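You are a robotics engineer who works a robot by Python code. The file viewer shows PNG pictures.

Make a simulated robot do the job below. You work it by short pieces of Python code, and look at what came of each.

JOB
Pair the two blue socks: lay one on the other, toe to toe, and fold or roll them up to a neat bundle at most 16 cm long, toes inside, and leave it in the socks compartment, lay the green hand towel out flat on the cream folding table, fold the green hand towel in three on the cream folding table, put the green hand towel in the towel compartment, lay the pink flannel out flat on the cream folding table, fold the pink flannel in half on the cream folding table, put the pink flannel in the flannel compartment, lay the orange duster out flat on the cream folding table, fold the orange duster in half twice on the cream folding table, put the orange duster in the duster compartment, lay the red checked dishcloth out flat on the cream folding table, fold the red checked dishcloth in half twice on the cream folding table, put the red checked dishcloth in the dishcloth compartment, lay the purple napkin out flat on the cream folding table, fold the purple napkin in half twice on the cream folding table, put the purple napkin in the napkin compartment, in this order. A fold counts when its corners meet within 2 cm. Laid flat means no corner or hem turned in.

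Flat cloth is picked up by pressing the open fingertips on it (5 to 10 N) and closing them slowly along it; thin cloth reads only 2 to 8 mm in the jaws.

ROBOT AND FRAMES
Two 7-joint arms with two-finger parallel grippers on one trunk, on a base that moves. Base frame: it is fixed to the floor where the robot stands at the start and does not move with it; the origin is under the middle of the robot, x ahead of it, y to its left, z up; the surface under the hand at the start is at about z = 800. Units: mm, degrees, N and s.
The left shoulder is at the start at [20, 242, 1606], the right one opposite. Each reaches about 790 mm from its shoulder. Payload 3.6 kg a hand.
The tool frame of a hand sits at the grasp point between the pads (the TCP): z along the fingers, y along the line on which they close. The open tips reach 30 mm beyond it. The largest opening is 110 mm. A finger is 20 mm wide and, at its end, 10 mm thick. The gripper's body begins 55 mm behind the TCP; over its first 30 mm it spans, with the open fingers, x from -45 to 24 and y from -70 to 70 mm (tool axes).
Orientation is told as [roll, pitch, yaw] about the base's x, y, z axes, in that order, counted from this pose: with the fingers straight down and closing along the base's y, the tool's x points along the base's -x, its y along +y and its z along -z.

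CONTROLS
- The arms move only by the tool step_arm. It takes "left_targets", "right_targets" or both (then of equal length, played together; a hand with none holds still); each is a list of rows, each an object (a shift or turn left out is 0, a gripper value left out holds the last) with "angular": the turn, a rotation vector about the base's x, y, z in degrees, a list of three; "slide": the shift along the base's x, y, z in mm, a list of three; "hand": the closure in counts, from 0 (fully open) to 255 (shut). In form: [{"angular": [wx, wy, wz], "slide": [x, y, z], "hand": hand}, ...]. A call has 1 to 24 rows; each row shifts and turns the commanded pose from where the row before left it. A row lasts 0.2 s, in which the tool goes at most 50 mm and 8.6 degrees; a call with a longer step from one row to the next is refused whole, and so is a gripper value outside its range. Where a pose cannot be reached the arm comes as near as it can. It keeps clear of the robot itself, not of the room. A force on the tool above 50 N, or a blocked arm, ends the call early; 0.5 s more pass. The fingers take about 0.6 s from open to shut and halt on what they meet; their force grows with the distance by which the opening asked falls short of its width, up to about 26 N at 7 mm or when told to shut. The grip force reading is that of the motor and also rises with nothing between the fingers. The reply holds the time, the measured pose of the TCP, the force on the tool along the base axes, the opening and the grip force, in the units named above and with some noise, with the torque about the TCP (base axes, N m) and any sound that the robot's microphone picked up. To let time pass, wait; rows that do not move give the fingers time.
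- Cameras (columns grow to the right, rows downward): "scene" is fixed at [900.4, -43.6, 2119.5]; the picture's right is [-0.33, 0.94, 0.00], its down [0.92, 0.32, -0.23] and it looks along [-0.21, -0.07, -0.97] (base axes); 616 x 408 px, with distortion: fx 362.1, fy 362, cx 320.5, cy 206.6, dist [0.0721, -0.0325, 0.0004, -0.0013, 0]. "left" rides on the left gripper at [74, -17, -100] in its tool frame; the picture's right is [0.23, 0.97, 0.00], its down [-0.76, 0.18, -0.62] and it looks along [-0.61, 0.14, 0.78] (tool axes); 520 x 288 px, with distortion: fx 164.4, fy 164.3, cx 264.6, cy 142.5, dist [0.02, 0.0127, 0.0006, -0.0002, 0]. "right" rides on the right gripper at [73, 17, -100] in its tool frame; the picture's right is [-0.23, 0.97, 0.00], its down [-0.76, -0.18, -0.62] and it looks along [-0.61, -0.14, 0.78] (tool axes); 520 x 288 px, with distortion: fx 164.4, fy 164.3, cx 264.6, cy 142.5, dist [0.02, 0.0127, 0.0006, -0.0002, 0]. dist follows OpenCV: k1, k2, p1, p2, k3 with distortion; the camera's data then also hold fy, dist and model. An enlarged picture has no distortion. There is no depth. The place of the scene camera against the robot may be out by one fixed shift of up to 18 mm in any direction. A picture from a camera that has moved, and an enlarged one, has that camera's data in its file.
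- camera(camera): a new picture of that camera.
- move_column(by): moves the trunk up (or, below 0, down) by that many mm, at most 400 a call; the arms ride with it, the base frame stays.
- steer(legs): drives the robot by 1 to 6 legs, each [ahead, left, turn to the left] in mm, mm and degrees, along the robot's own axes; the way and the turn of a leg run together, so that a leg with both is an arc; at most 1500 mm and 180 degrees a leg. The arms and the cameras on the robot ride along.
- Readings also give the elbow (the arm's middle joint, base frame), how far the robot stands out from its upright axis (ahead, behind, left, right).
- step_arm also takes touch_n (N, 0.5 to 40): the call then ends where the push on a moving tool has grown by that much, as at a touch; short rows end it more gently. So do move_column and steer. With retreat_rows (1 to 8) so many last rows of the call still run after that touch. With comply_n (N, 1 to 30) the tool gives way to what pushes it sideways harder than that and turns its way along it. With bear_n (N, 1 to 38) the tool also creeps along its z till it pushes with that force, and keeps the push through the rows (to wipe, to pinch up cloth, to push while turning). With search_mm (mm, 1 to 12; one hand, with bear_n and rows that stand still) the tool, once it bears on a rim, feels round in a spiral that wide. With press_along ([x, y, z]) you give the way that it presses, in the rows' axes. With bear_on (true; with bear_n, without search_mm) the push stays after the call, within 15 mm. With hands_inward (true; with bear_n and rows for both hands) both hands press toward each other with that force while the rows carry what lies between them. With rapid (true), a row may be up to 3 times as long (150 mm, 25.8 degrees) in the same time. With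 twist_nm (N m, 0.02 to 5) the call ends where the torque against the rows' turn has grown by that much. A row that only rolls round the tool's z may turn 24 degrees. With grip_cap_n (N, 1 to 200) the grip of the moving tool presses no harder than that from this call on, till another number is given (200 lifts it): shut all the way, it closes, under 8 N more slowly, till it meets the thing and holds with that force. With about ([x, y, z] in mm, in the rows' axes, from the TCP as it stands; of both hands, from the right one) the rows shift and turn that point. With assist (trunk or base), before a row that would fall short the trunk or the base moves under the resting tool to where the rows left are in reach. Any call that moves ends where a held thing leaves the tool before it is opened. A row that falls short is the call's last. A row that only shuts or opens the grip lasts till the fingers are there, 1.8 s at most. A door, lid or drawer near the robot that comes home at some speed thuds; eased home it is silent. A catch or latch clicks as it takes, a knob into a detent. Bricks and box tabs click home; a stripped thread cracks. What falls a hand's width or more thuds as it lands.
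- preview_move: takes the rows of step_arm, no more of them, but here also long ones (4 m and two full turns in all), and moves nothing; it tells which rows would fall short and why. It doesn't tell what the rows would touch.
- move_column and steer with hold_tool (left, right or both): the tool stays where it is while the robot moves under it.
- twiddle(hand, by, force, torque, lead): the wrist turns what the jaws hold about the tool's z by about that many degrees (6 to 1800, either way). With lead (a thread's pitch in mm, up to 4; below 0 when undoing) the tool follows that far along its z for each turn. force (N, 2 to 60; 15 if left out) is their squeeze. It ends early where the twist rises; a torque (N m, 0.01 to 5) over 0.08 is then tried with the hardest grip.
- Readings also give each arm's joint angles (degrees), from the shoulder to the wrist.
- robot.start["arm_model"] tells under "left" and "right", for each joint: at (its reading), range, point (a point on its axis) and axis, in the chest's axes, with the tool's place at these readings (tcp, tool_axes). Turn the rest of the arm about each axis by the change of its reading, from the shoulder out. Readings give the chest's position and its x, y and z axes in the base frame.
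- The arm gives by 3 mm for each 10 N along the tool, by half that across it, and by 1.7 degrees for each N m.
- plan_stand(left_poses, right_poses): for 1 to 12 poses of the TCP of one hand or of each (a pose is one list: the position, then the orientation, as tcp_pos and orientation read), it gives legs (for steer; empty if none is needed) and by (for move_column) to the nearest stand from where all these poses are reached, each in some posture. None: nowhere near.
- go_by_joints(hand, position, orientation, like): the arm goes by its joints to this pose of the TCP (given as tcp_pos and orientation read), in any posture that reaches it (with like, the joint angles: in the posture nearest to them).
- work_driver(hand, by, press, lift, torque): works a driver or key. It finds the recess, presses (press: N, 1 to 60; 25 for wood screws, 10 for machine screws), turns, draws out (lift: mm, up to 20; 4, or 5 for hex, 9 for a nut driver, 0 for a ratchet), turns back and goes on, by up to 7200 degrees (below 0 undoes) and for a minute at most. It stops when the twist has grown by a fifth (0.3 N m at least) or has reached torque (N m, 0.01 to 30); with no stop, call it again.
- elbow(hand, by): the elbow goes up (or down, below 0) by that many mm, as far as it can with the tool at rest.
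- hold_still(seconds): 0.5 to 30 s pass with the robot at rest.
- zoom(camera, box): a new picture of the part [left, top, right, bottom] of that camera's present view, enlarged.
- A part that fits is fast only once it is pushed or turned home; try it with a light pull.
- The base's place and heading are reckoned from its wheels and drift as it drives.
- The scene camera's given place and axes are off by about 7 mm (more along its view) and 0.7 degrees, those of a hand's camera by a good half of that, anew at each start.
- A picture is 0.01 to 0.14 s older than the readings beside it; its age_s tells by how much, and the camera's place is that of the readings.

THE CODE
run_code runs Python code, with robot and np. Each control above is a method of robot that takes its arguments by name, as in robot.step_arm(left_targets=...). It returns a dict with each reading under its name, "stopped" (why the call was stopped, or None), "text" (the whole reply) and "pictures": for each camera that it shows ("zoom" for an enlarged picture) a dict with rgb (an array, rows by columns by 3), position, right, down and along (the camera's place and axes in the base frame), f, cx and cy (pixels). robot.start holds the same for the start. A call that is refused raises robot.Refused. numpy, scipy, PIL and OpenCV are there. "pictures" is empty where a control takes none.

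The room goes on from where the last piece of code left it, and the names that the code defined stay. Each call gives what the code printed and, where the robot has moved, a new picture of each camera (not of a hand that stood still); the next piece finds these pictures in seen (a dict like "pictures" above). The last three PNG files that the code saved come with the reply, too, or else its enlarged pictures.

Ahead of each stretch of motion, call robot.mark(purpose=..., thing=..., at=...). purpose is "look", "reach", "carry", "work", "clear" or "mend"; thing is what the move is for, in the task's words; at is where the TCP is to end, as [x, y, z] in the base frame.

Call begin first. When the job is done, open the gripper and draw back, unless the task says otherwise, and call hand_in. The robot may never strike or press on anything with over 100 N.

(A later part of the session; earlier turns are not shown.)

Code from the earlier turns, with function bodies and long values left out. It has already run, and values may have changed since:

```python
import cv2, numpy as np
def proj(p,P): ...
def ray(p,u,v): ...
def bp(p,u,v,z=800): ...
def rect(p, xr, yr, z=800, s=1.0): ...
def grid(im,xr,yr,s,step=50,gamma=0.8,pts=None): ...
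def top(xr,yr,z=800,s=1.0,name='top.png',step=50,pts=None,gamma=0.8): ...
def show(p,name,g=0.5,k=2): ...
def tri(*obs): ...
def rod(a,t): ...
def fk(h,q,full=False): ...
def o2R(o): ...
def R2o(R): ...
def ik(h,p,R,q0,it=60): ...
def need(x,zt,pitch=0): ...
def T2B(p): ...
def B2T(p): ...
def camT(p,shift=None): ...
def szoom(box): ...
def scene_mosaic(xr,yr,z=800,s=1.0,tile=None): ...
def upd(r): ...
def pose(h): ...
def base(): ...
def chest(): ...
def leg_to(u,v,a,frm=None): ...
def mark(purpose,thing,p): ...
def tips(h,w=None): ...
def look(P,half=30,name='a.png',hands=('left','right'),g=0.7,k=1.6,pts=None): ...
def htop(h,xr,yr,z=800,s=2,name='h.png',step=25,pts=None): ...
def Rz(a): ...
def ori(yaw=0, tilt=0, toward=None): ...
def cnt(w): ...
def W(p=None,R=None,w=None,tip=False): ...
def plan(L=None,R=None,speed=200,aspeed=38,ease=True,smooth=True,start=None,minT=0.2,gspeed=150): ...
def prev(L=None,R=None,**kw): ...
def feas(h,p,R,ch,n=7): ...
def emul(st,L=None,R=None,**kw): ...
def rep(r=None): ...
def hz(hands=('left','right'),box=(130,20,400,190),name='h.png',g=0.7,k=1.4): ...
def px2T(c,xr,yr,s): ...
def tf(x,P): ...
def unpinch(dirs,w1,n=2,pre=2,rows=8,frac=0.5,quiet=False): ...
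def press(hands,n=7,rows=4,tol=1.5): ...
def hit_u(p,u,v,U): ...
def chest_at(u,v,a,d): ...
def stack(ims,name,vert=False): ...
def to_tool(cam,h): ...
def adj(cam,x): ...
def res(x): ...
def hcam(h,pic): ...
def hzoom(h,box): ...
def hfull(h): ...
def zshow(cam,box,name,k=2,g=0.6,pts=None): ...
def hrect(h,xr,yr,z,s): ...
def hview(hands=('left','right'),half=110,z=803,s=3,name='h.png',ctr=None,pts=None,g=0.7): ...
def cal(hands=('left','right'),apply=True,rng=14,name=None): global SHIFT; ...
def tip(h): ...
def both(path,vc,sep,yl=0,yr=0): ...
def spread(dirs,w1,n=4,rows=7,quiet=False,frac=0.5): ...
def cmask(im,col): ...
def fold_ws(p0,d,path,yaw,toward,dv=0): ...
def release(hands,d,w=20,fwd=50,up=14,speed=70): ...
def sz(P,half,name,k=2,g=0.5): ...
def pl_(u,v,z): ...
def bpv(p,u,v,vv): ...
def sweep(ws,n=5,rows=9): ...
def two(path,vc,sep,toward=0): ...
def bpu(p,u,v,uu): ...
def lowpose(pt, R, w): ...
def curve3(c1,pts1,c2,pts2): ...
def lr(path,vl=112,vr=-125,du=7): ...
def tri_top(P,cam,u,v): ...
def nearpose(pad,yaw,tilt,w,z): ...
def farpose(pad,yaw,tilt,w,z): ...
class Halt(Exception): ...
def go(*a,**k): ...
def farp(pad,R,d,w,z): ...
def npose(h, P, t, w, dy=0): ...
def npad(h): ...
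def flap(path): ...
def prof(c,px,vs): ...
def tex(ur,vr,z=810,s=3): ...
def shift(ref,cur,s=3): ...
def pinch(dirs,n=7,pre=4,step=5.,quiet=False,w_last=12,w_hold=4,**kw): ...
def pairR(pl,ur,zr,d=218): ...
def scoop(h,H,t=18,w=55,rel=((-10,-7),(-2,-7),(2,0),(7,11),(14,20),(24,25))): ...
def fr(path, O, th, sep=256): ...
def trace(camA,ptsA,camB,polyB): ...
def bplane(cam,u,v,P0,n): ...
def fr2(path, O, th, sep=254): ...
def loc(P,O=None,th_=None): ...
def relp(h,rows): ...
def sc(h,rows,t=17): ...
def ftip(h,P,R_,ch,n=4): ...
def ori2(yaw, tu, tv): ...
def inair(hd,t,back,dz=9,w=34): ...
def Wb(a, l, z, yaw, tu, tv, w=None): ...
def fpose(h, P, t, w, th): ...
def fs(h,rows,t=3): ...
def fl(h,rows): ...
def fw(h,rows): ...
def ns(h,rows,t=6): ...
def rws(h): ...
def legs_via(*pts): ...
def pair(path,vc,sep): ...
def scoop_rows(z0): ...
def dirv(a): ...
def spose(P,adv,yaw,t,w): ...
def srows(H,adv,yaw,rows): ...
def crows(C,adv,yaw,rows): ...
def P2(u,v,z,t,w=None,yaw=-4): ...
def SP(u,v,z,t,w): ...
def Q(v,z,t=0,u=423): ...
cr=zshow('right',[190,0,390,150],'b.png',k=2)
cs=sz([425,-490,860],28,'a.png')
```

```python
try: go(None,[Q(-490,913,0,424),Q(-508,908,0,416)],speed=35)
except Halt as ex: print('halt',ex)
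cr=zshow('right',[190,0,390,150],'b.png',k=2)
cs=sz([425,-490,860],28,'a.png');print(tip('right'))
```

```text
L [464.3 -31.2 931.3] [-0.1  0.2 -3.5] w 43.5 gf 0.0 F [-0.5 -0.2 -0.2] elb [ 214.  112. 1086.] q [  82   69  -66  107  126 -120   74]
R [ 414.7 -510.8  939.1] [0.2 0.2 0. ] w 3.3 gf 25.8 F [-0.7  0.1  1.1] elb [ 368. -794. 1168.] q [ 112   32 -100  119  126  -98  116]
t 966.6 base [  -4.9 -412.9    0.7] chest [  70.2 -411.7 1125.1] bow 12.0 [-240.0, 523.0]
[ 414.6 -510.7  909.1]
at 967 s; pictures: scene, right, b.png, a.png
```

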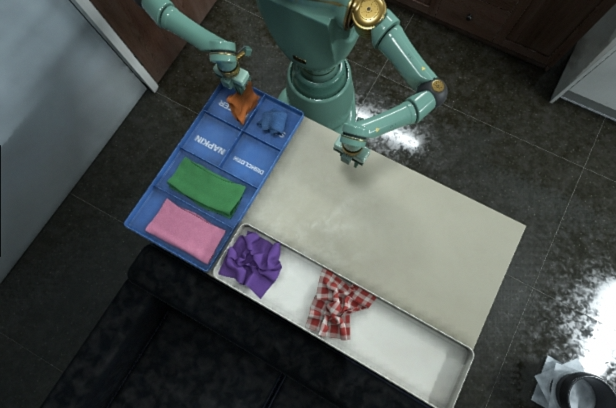

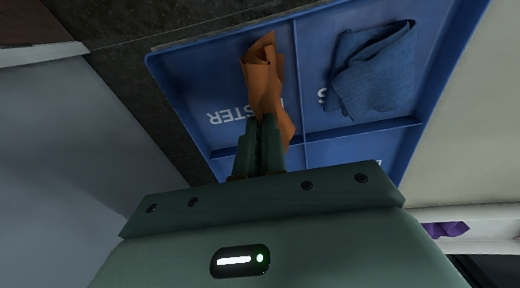

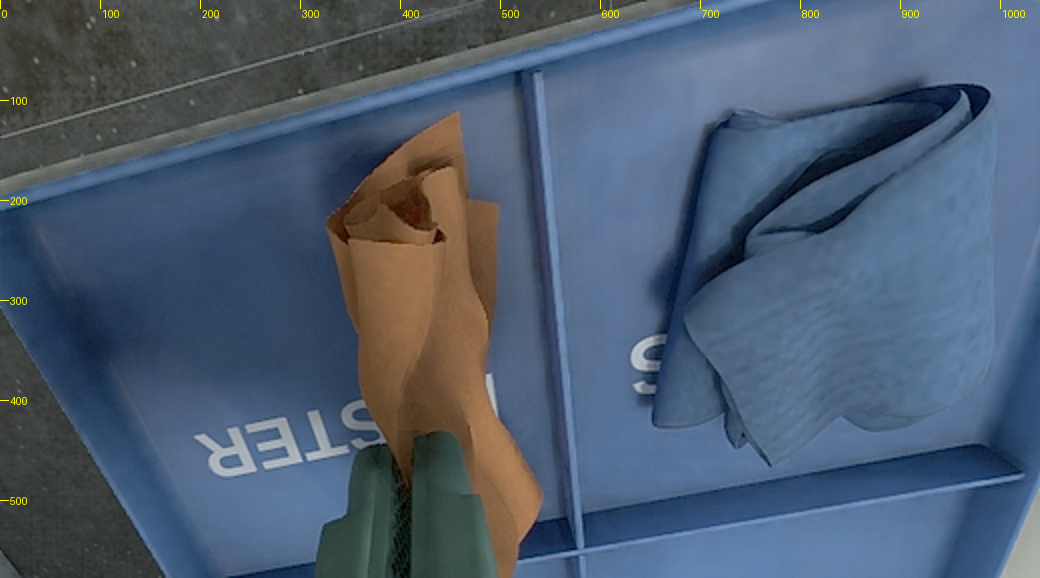

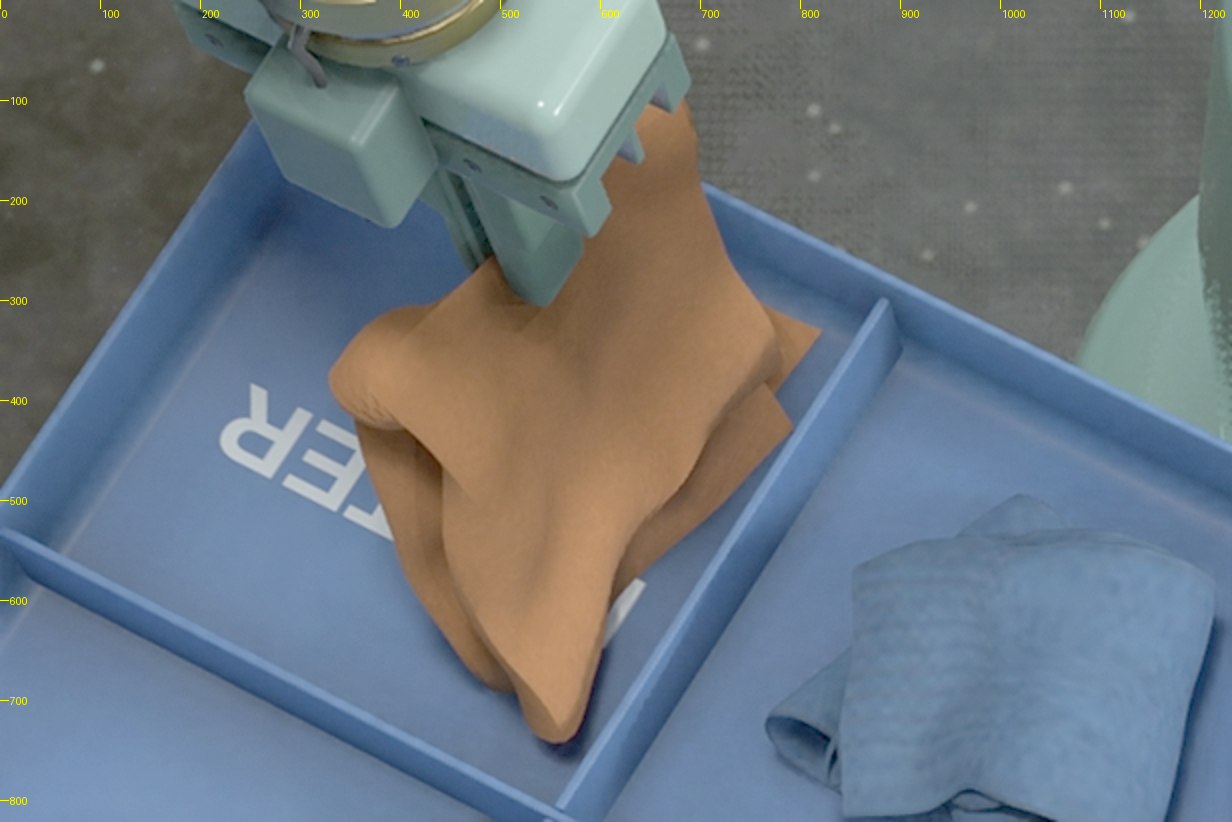

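```python
print(bp(cr,459,111,806),bp(cr,499,203,806),tri((cr,459,111),(cs,821,330)),tri((cr,499,203),(cs,792,428)))
cr2=zshow('right',[235,22,305,82],'b.png',k=2,g=0.5)
cs2=sz([385,-490,820],12,'a.png');
```

```text
[ 354.2 -484.7  806. ] [ 381.6 -476.9  806. ] (array([ 354.1, -483.6,  796.2]), array([1.2, 1.2])) (array([ 382.9, -475.5,  796. ]), array([1., 1.]))
at 967 s; pictures: b.png, a.png
```

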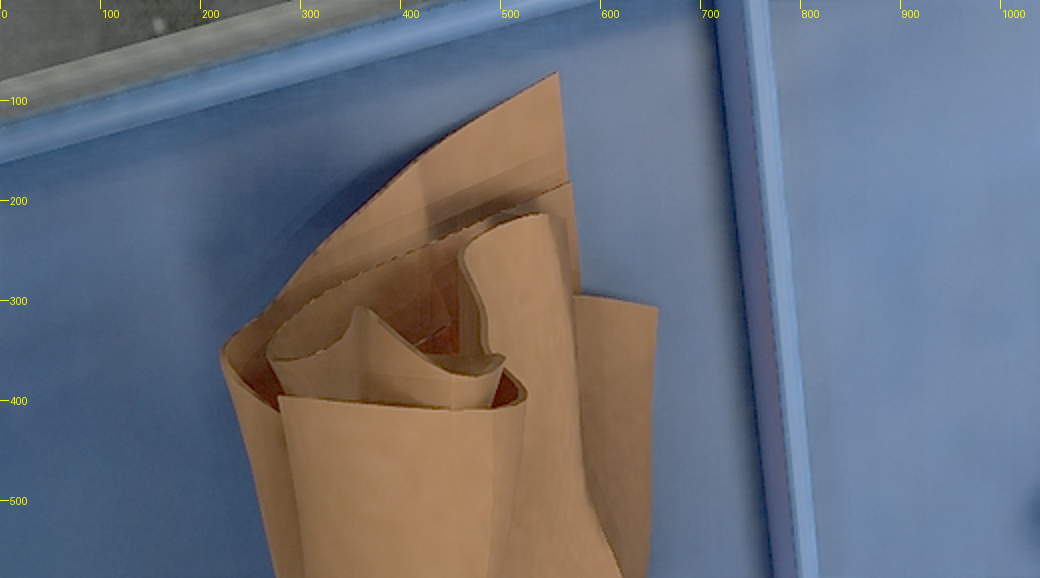

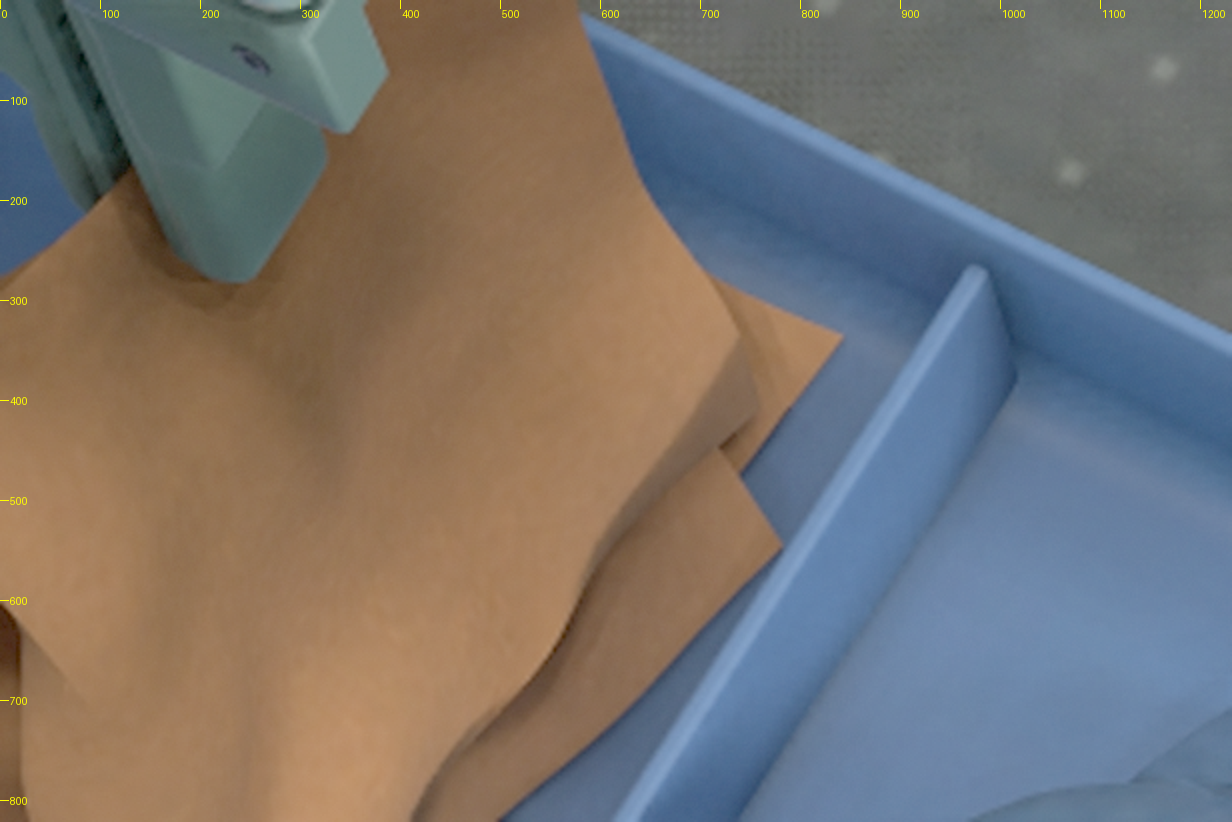

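```python
def Q2(u,v,z,tu=0,tv=0,yaw=0): return W([u,v,z],ori2(yaw,tu,tv),tip=True)
try: go(None,[Q2(410,-512,935,10),Q2(395,-512,948,33)],speed=50,aspeed=30)
except Halt as ex: print('halt',ex)
upd(robot.hold_still(seconds=0.5))
cr=zshow('right',[190,0,390,150],'b.png',k=2)
cs=sz([410,-505,870],28,'a.png');print(tip('right'))
cl=zshow('left',[0,60,130,200],'c.png',k=2)
```

```text
Traceback (most recent call last):
  File "code438", line 2, in <module>
    try: go(None,[Q2(410,-512,935,10),Q2(395,-512,948,33)],speed=50,aspeed=30)
         ~~^^^^^^^^^^^^^^^^^^^^^^^^^^^^^^^^^^^^^^^^^^^^^^^^^^^^^^^^^^^^^^^^^^^
  File "code160", line 4, in go
    r=_go(*a,**k)
  File "code11", line 66, in go
    if 'every row is in reach' not in t or 'short' in t: raise RuntimeError('not moved: '+t)
                                                         ^^^^^^^^^^^^^^^^^^^^^^^^^^^^^^^^^^^
RuntimeError: not moved: right hand would fall short: row 8 (row 8: joint 4 at its end (1 is at the shoulder); short by 4.0 mm and 3.0 degrees; the last pose is in reach with the trunk moved by 50.0 mm; with assist the robot looks for a place from which the rows are in reach)
at 967 s; pictures: scene
```

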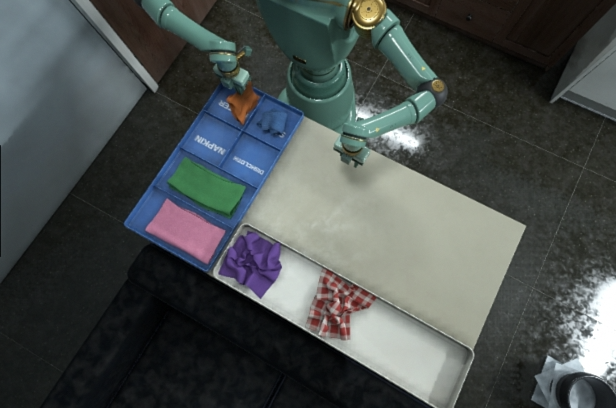

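```python
try: go(None,[Q2(410,-512,940,12)],speed=50,aspeed=30)
except Halt as ex: print('halt',ex)
r=upd(robot.steer(legs=[[-85,0,0]],hold_tool='right'));rep(r)
try: go(None,[Q2(392,-512,948,33)],speed=50,aspeed=30)
except Halt as ex: print('halt',ex)
upd(robot.hold_still(seconds=0.5))
cr=zshow('right',[190,0,390,150],'b.png',k=2)
cs=sz([410,-505,870],28,'a.png');print(tip('right'))
```

```text
L [464.4 -31.1 931.2] [-0.1  0.2 -3.5] w 43.5 gf 0.1 F [-0.2 -0.5  0.2] elb [ 214.  112. 1086.] q [  82   69  -66  107  126 -120   74]
R [ 404.2 -511.2  968.7] [ -0.4 -12.    0.1] w 3.3 gf 26.0 F [-0.   0.3 -0.4] elb [ 361. -794. 1193.] q [ 118   33  -99  129  119 -100  127]
t 968.5 base [  -4.9 -412.9    0.7] chest [  70.3 -411.6 1125.1] bow 12.0 [-240.0, 523.0]
L [383.2 -32.2 929.6] [-0.1  0.2 -3.6] w 43.5 gf 0.0 F [ 0.1 -0.4 -0.5] elb [ 135.  113. 1084.] q [  82   69  -66  107  126 -120   74]
R [ 406.2 -511.2  969.6] [ -0.1 -12.   -0. ] w 3.3 gf 26.3 F [-0.1 -0.1 -0.7] elb [ 286. -788. 1174.] q [ 114   31  -97  111  118 -100  112]
t 971.0 base [ -85.2 -415.6    0.1] chest [ -12.9 -412.3 1125.5] bow 12.0 [-239.0, 524.0]
L [383.6 -32.3 929.5] [-0.1  0.2 -3.6] w 43.5 gf 0.1 F [-0.7 -0.2  0. ] elb [ 136.  114. 1086.] q [  82   69  -66  107  126 -120   74]
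R [ 374.1 -513.7  974. ] [  0.  -33.1  -0.1] w 3.3 gf 26.4 F [ 0.6 -0.4 -1.8] elb [ 279. -797. 1185.] q [ 117   33 -102  132   95 -102  134]
t 972.8 base [ -85.1 -415.6    0.1] chest [ -12.4 -412.4 1125.5] bow 12.0 [-239.0, 524.0]
[ 390.4 -513.5  949. ]
at 974 s; pictures: scene, right, left, b.png, a.png
```

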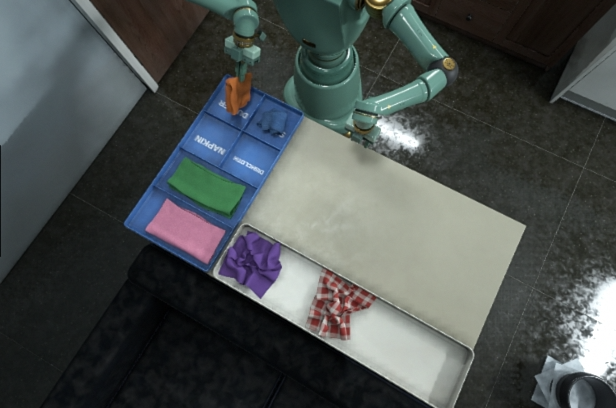

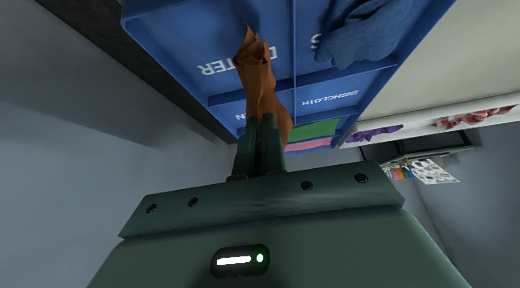

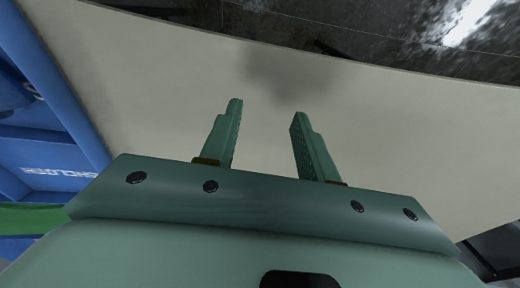

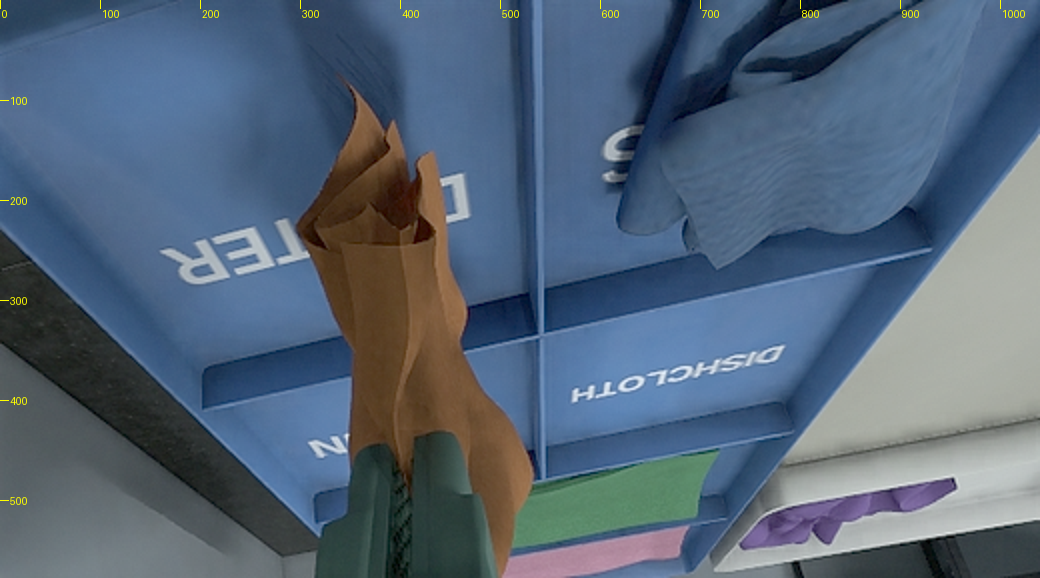

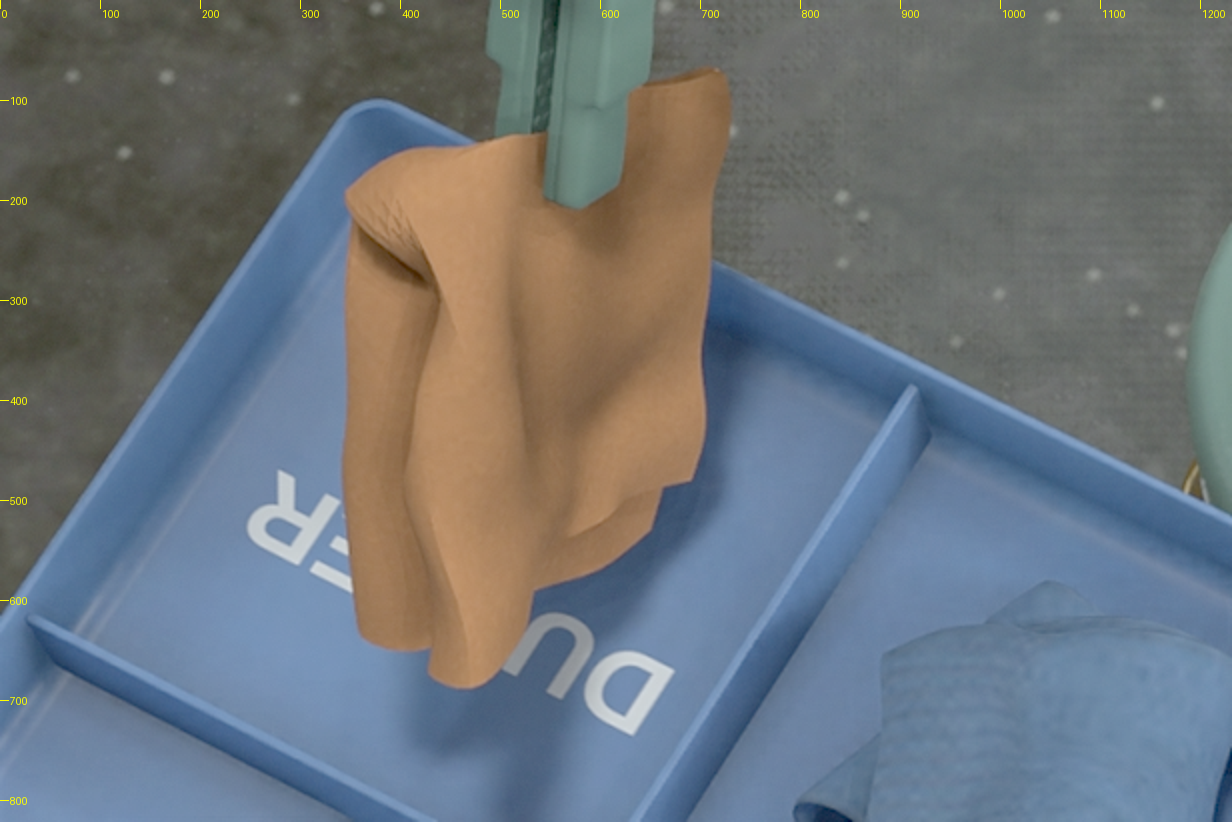

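```python
try: go(None,[Q2(415,-510,940,10),Q2(424,-503,926,0),Q2(401,-500,924,0),Q2(401,-482,922,0),Q2(401,-481,915,0)],speed=40,aspeed=30)
except Halt as ex: print('halt',ex)
cr=zshow('right',[215,15,315,90],'b.png',k=2)
try: go(None,[Q2(401,-496,913),Q2(401,-514,907)],speed=35)
except Halt as ex: print('halt',ex)
cr=zshow('right',[225,15,325,90],'c.png',k=2)
cs=sz([385,-490,840],20,'a.png');print(tip('right'))
```

```text
L [383.6 -32.2 929.4] [-0.1  0.2 -3.6] w 43.5 gf 0.1 F [-0.2 -0.1  0.6] elb [ 136.  114. 1086.] q [  82   69  -66  107  126 -120   74]
R [ 404.2 -479.5  944. ] [0.1 0.4 0. ] w 3.3 gf 26.2 F [-0.3 -0.2 -0.1] elb [ 302. -750. 1163.] q [ 111   23  -99   99  129 -100  106]
t 976.9 base [ -85.1 -415.6    0.1] chest [ -12.5 -412.3 1125.5] bow 12.0 [-239.0, 524.0]
L [383.6 -32.1 929.4] [-0.1  0.2 -3.6] w 43.5 gf 0.0 F [ 0.3  0.4 -0.6] elb [ 136.  114. 1086.] q [  82   69  -66  107  126 -120   74]
R [ 399.4 -514.4  937.7] [-0.2 -0.5 -0. ] w 3.3 gf 26.2 F [-0.3 -0.4  0.6] elb [ 290. -780. 1163.] q [ 111   30 -100  105  126  -99  105]
t 979.0 base [ -85.1 -415.6    0.1] chest [ -12.5 -412.2 1125.5] bow 12.0 [-239.0, 524.0]
[ 399.6 -514.5  907.7]
at 979 s; pictures: scene, right, b.png, c.png, a.png
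```

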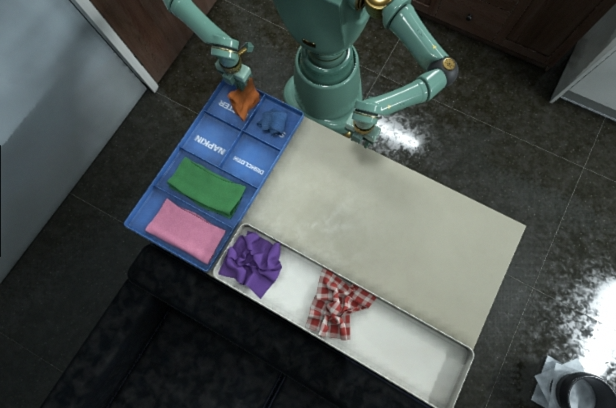

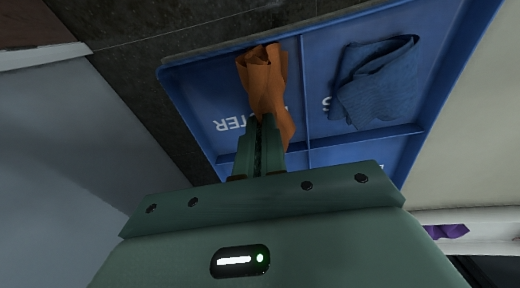

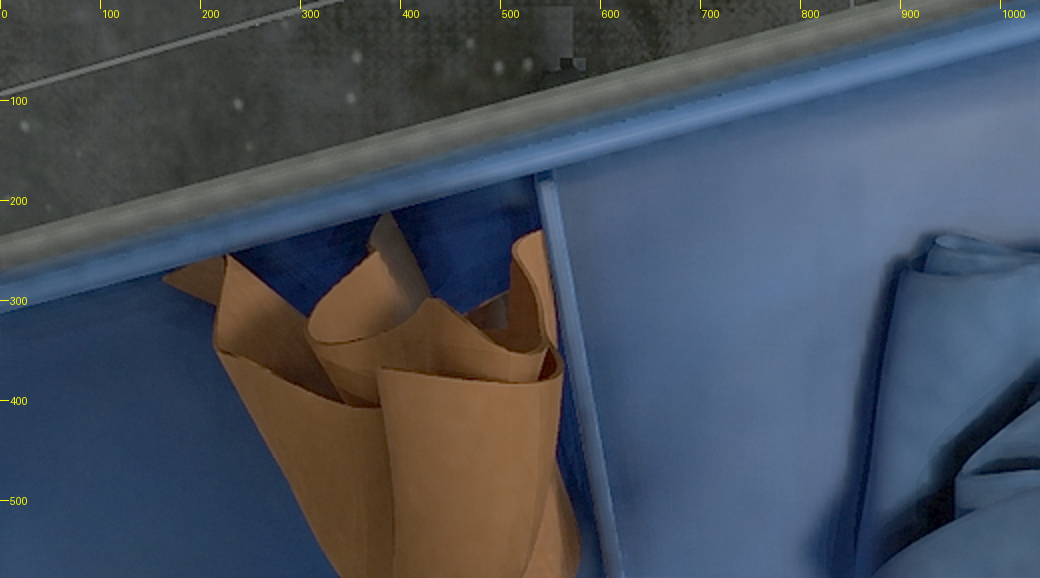

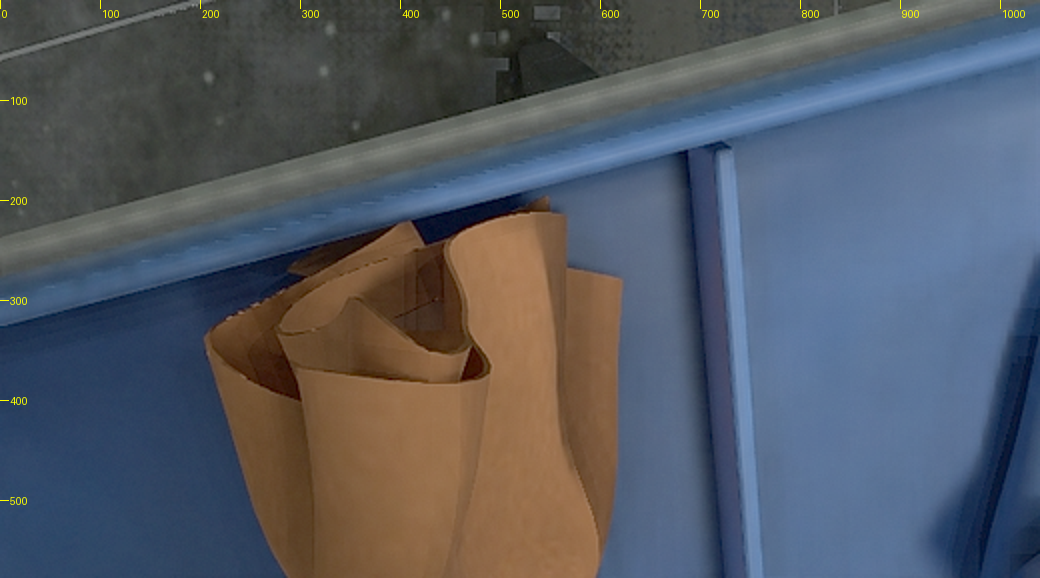

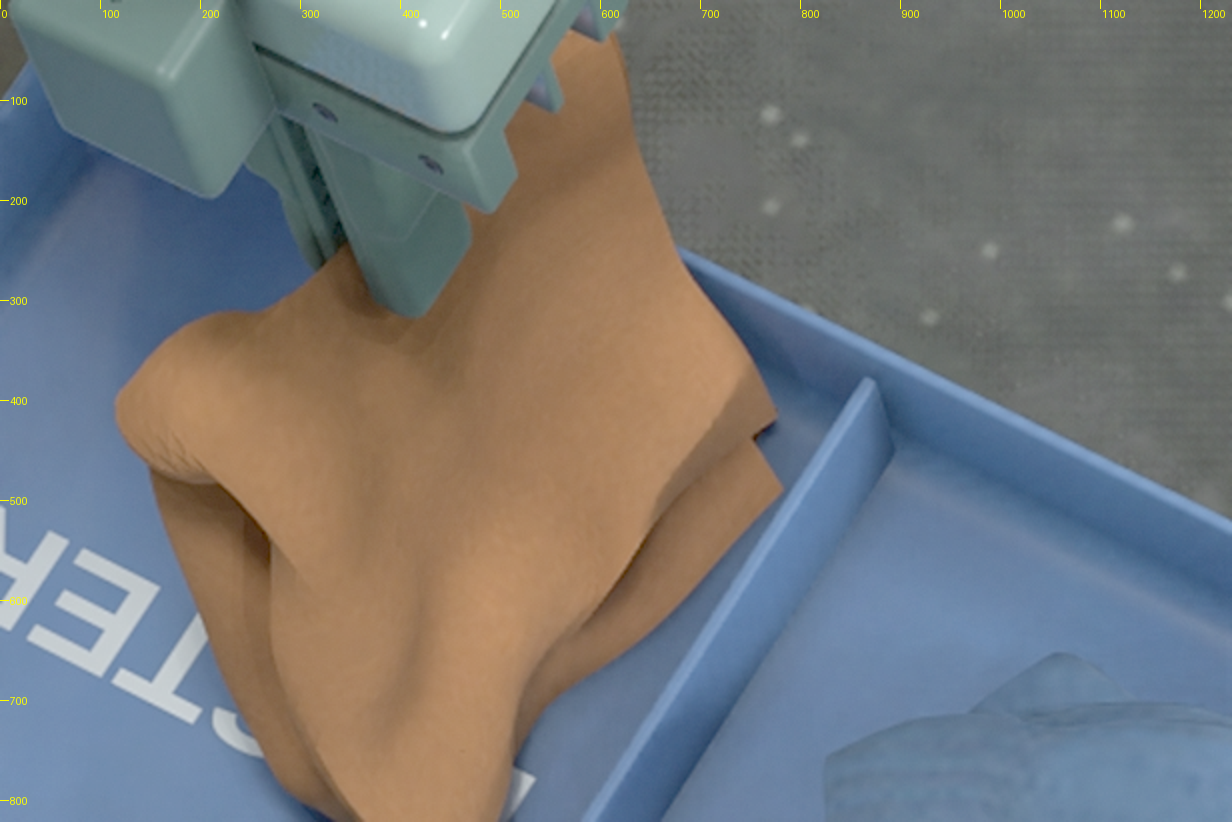

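```python
try: go(None,[Q2(412,-512,928),Q2(424,-508,938),Q2(425,-492,930),Q2(425,-476,925),Q2(425,-475,915),Q2(429,-493,913),Q2(431,-513,907)],speed=40)
except Halt as ex: print('halt',ex)
cr=zshow('right',[225,15,325,90],'c.png',k=2)
cs=sz([415,-490,840],22,'a.png');print(tip('right'))
```

```text
L [383.5 -32.1 929.5] [-0.1  0.2 -3.6] w 43.5 gf 0.1 F [ 0.6  0.6 -0.4] elb [ 134.  113. 1088.] q [  82   69  -66  107  126 -120   73]
R [ 430.9 -513.7  936.1] [ 0.1  0.4 -0.1] w 3.3 gf 25.6 F [-0.9  0.1 -0.6] elb [ 297. -772. 1155.] q [ 109   27  -98   96  127 -102  100]
t 982.9 base [ -85.1 -415.6    0.1] chest [ -12.8 -412.2 1127. ] bow 11.9 [-239.0, 524.0]
[ 430.7 -513.7  906.1]
at 983 s; pictures: scene, right, c.png, a.png
```

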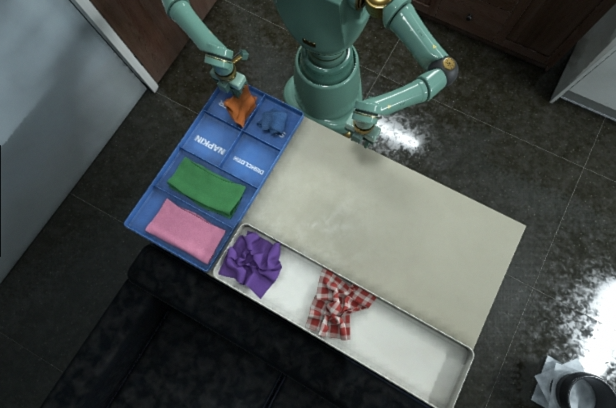

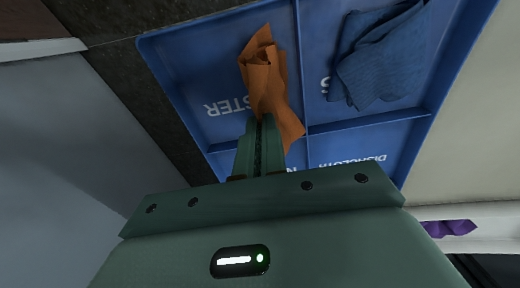

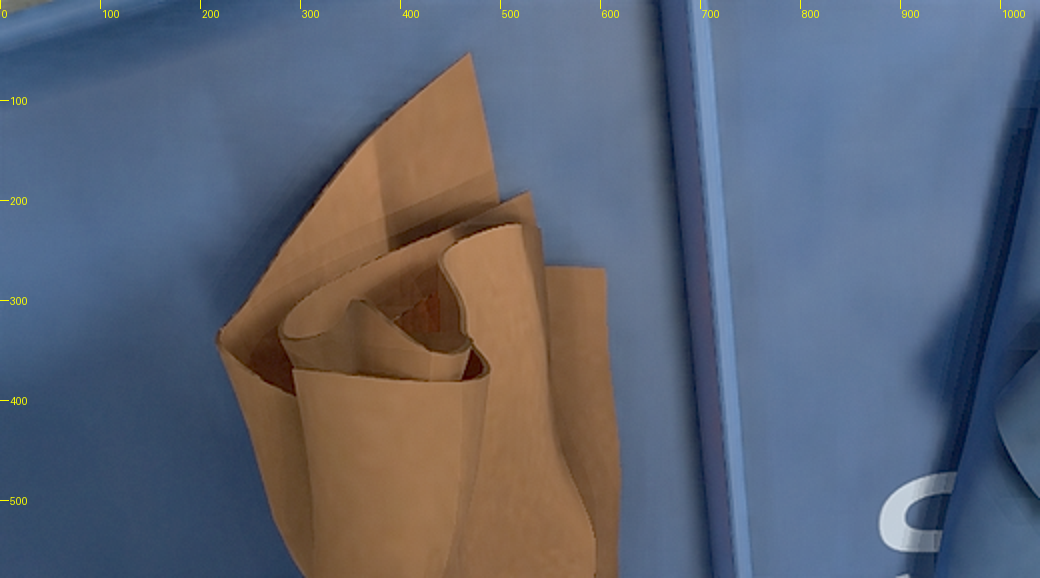

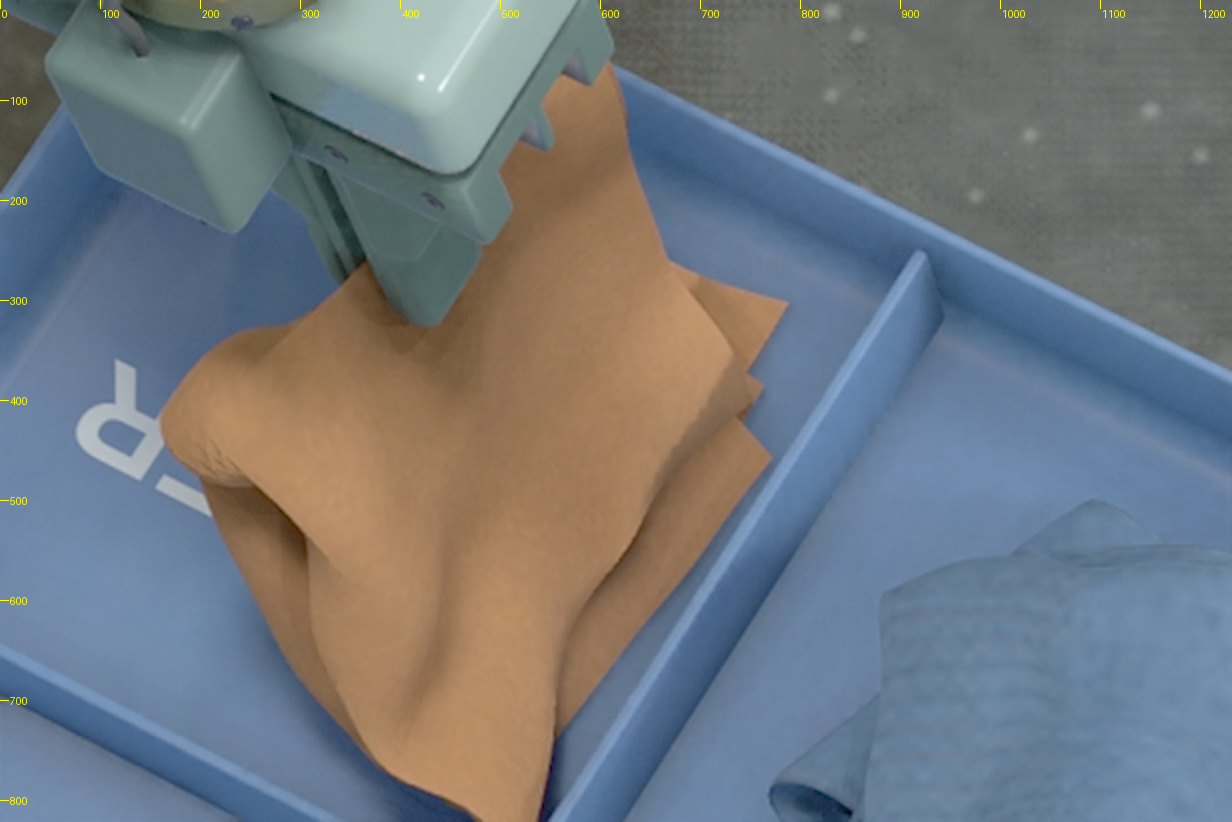

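```python
for nm,p in (('L1',(470,53)),('L2',(528,191)),('L3',(606,268)),('L4',(541,229))): print(nm,bp(cr,*p,806).round(1))
```

```text
L1 [ 361.8 -492.1  806. ]
L2 [ 380.6 -487.1  806. ]
L3 [ 393.7 -477.   806. ]
L4 [ 386.1 -486.1  806. ]
at 983 s; pictures: none, as the robot has not moved
```

```python
mark('mend','orange duster',[520,-90,1040])
try: go([W([400,60,930],ori(0,20),30,tip=True)]*2,[Q2(432,-505,950),Q2(470,-470,1010)],speed=110)
except Halt as ex: print('halt',ex)
r=upd(robot.steer(legs=[leg_to(-90,-60,0,frm=base())]));rep(r)
try: go(None,[Q2(530,-80,1030)],speed=110)
except Halt as ex: print('halt',ex)
upd(robot.hold_still(seconds=0.8))
cr=zshow('right',[215,10,325,100],'b.png',k=2)
cs=sz([510,-80,960],28,'a.png');print(tip('right'),tip('left'))
```

```text
L [390.   59.2 959.5] [  0. -20.   0.] w 30.2 gf 0.1 F [-0.2 -0.2  0. ] elb [  44.  142. 1116.] q [ 73  87 -57 110 109 -90  49]
R [ 470.3 -469.9 1041. ] [ 0.  -0.3  0.1] w 3.3 gf 25.9 F [ 0.2 -0.5  0.2] elb [ 303. -709. 1215.] q [ 119   16  -97   76  143 -112   97]
t 985.6 base [ -85.1 -415.6    0.1] chest [ -12.9 -412.2 1127. ] bow 11.9 [-239.0, 524.0]
L [381.3 415.9 959.3] [  0.  -19.9   0.3] w 30.2 gf 0.1 F [-0.  -0.6  0.7] elb [  39.  494. 1117.] q [ 73  87 -57 110 109 -90  49]
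R [ 465.5 -113.5 1039.4] [ 0.1 -0.5  0.3] w 3.3 gf 26.0 F [ 0.7 -0.3 -1. ] elb [ 300. -349. 1214.] q [ 119   16  -97   76  143 -112   97]
t 989.0 base [-95.  -58.5   0.7] chest [ -18.2  -56.5 1126.6] bow 11.9 [-240.0, 523.0]
L [381.4 416.1 959.1] [  0.  -19.9   0.3] w 30.2 gf 0.0 F [ 0.1 -0.3 -0.3] elb [  39.  494. 1117.] q [ 73  87 -57 110 109 -90  49]
R [ 529.8  -79.1 1060.7] [ 0.1  0.1 -0.1] w 3.3 gf 26.2 F [0.1 0.5 0.2] elb [ 301. -255. 1204.] q [ 118   -2  -95   40  146 -121   85]
t 991.1 base [-94.9 -58.6   0.7] chest [ -18.1  -56.3 1126.6] bow 11.9 [-240.0, 523.0]
[ 529.6  -79.2 1030.7] [391.6 416.2 931. ]
at 992 s; pictures: scene, right, left, b.png, a.png
```

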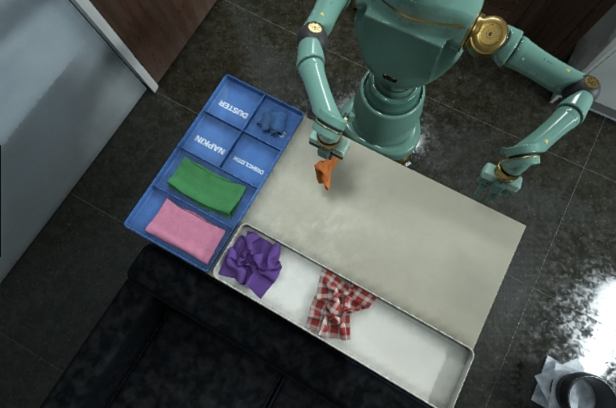

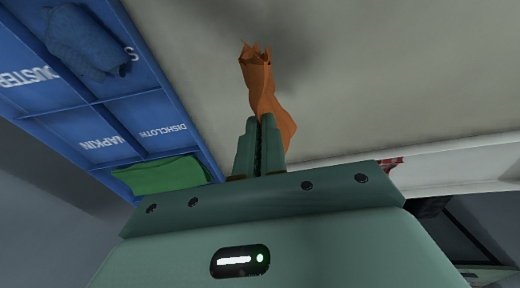

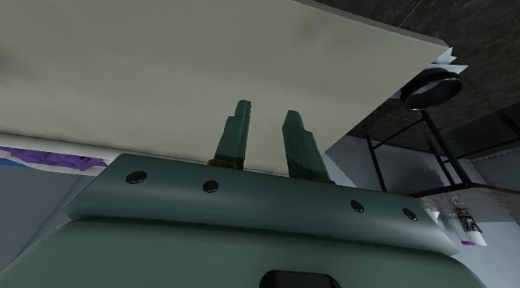

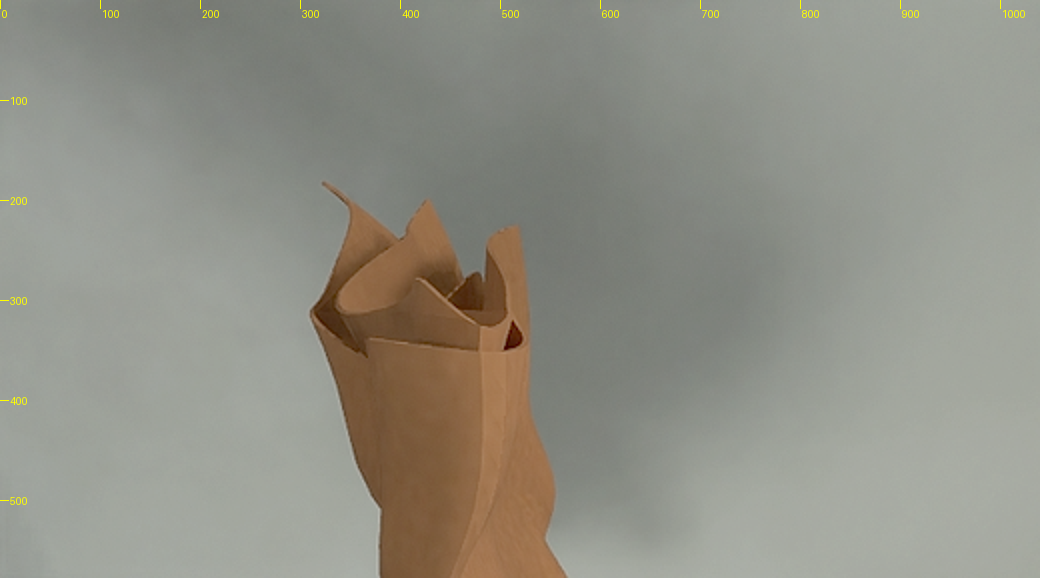

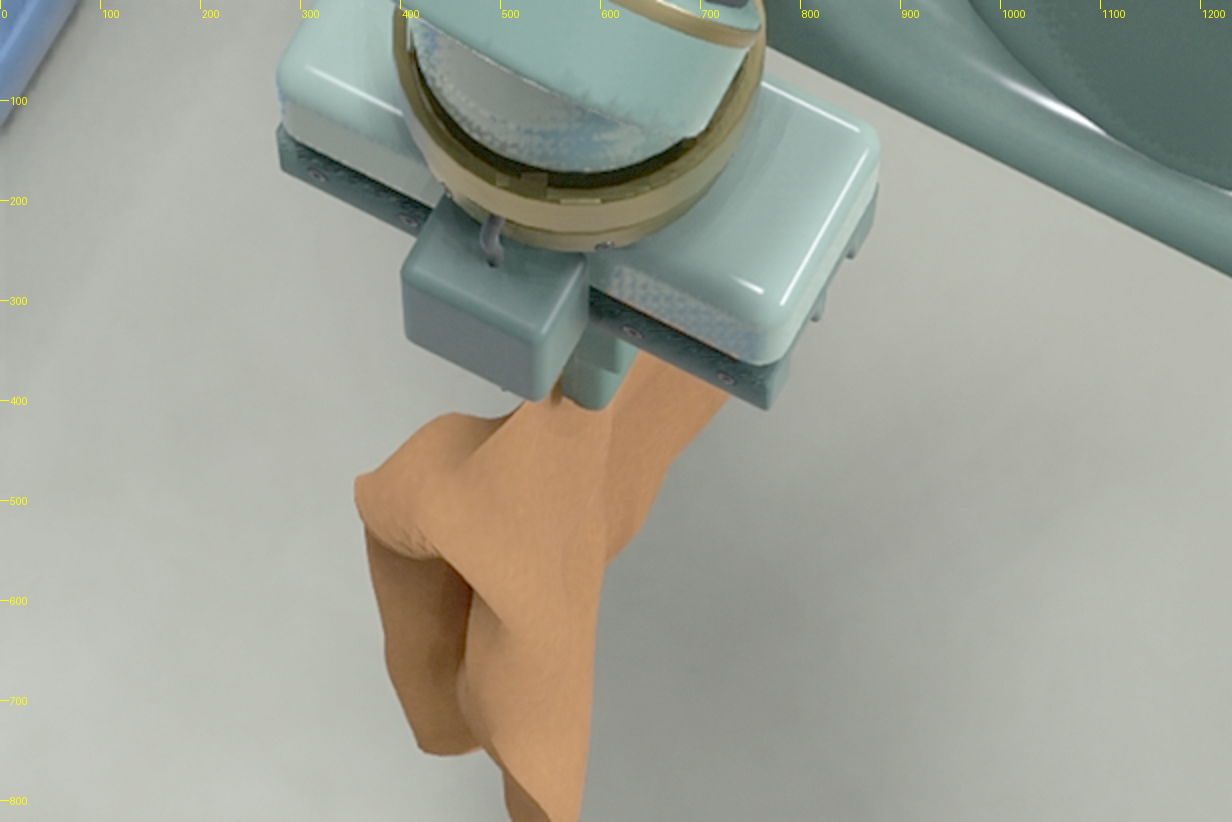

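```python
print([bp(cr,322,181,z).round(0) for z in (910,920,930)],[bp(cr,426,200,z).round(0) for z in (910,920,930)],[bp(cr,518,227,z).round(0) for z in (920,930)])
Lp=[W([400,200,930],ori(0,50),26,tip=True),W([420,-40,925],ori(0,70),26,tip=True),W([430,-90,925],ori(0,70),26,tip=True)]
print(prev(Lp+[W([485,-95,925],ori(0,70),26,tip=True)],None)[1][:400])
```

```text
[array([469., -98., 910.]), array([468., -96., 920.]), array([467., -95., 930.])] [array([477., -79., 910.]), array([476., -78., 920.]), array([475., -77., 930.])] [array([484., -61., 920.]), array([483., -61., 930.])]
left hand would fall short: row 7, 8 (row 7: joint 4 at its end (1 is at the shoulder); short by 38.0 mm and 4.0 degrees; another posture of the arm reaches the last pose; with assist the robot looks for a place from which the rows are in reach)
at 992 s; pictures: scene
```

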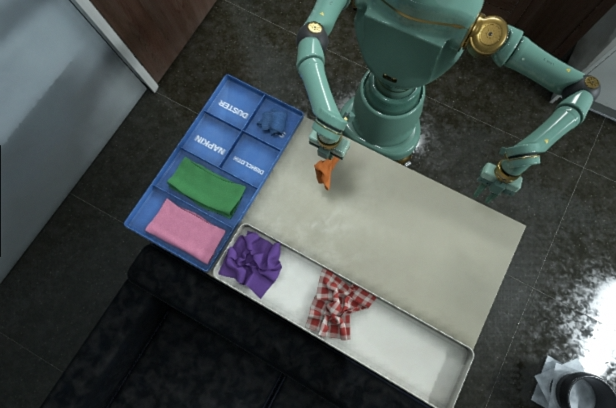

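```python
for yaw in (-40,-60):
  for t in (55,70):
    Tr=np.array([525,-70,1030.]);c=Tr+Rz(yaw)@np.array([-62,-16,-108]);a=dirv(yaw)
    Lp=[W([420,220,935],ori(yaw/2,45),24,tip=True),W(c-a*45,ori(yaw,t),24,tip=True),W(c+a*18,ori(yaw,t),24,tip=True)]
    Rp=[W(Tr,ori(yaw/2,0),tip=True),W(Tr,ori(yaw,0),tip=True),W(Tr,ori(yaw,0),tip=True)]
    print(yaw,t,prev(Lp,Rp)[1][:200])
```

```text
-40 55 every row is in reach
-40 70 every row is in reach
-60 55 every row is in reach
-60 70 every row is in reach
at 992 s; pictures: scene
```

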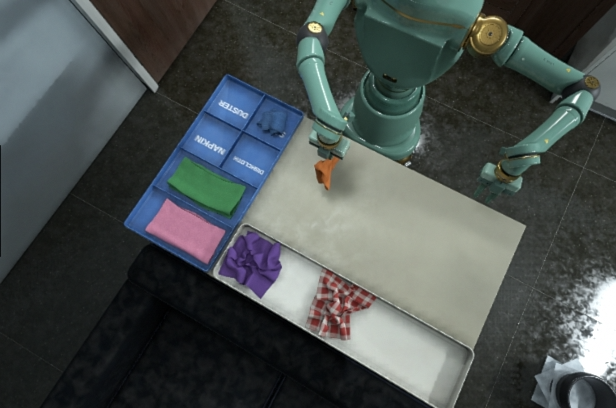

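```python
yaw=-45;t=65
Tr=np.array([525,-70,1030.]);c=Tr+Rz(yaw)@np.array([-62,-8,-108]);a=dirv(yaw)
Lp=[W([420,220,935],ori(yaw/2,45),24,tip=True),W(c-a*45,ori(yaw,t),24,tip=True)]
Rp=[W(Tr,ori(yaw*.7,0),tip=True),W(Tr,ori(yaw,0),tip=True)]
mark('mend','orange duster',list(c-a*70))
try: go(Lp,Rp,speed=170)
except Halt as ex: print('halt',ex)
upd(robot.hold_still(seconds=1.0))
cr=zshow('right',[215,10,325,100],'b.png',k=2)
cl=zshow('left',[180,40,360,170],'c.png',k=2)
cs=sz(c+[0,0,40],28,'a.png');print(tip('right'),tip('left'))
```

```text
L [424.8  19.6 933.8] [ -0.2 -64.9 -44.5] w 24.0 gf 0.1 F [-0.9  0.3  0.4] elb [174. 398. 979.] q [ 59  47 -64 125  43 -49  50]
R [ 525.   -68.7 1061.1] [ -0.4   0.  -44.6] w 2.8 gf 26.2 F [-0.4 -0.5 -0.2] elb [ 302. -245. 1201.] q [ 117   -4  -95   39  146 -122  131]
t 995.3 base [-94.9 -58.6   0.7] chest [ -17.9  -56.3 1128.7] bow 11.8 [-240.0, 523.0]
[ 524.9  -69.1 1031. ] [444.4   1.  921.2]
at 997 s; pictures: scene, right, left, b.png, c.png, a.png
```

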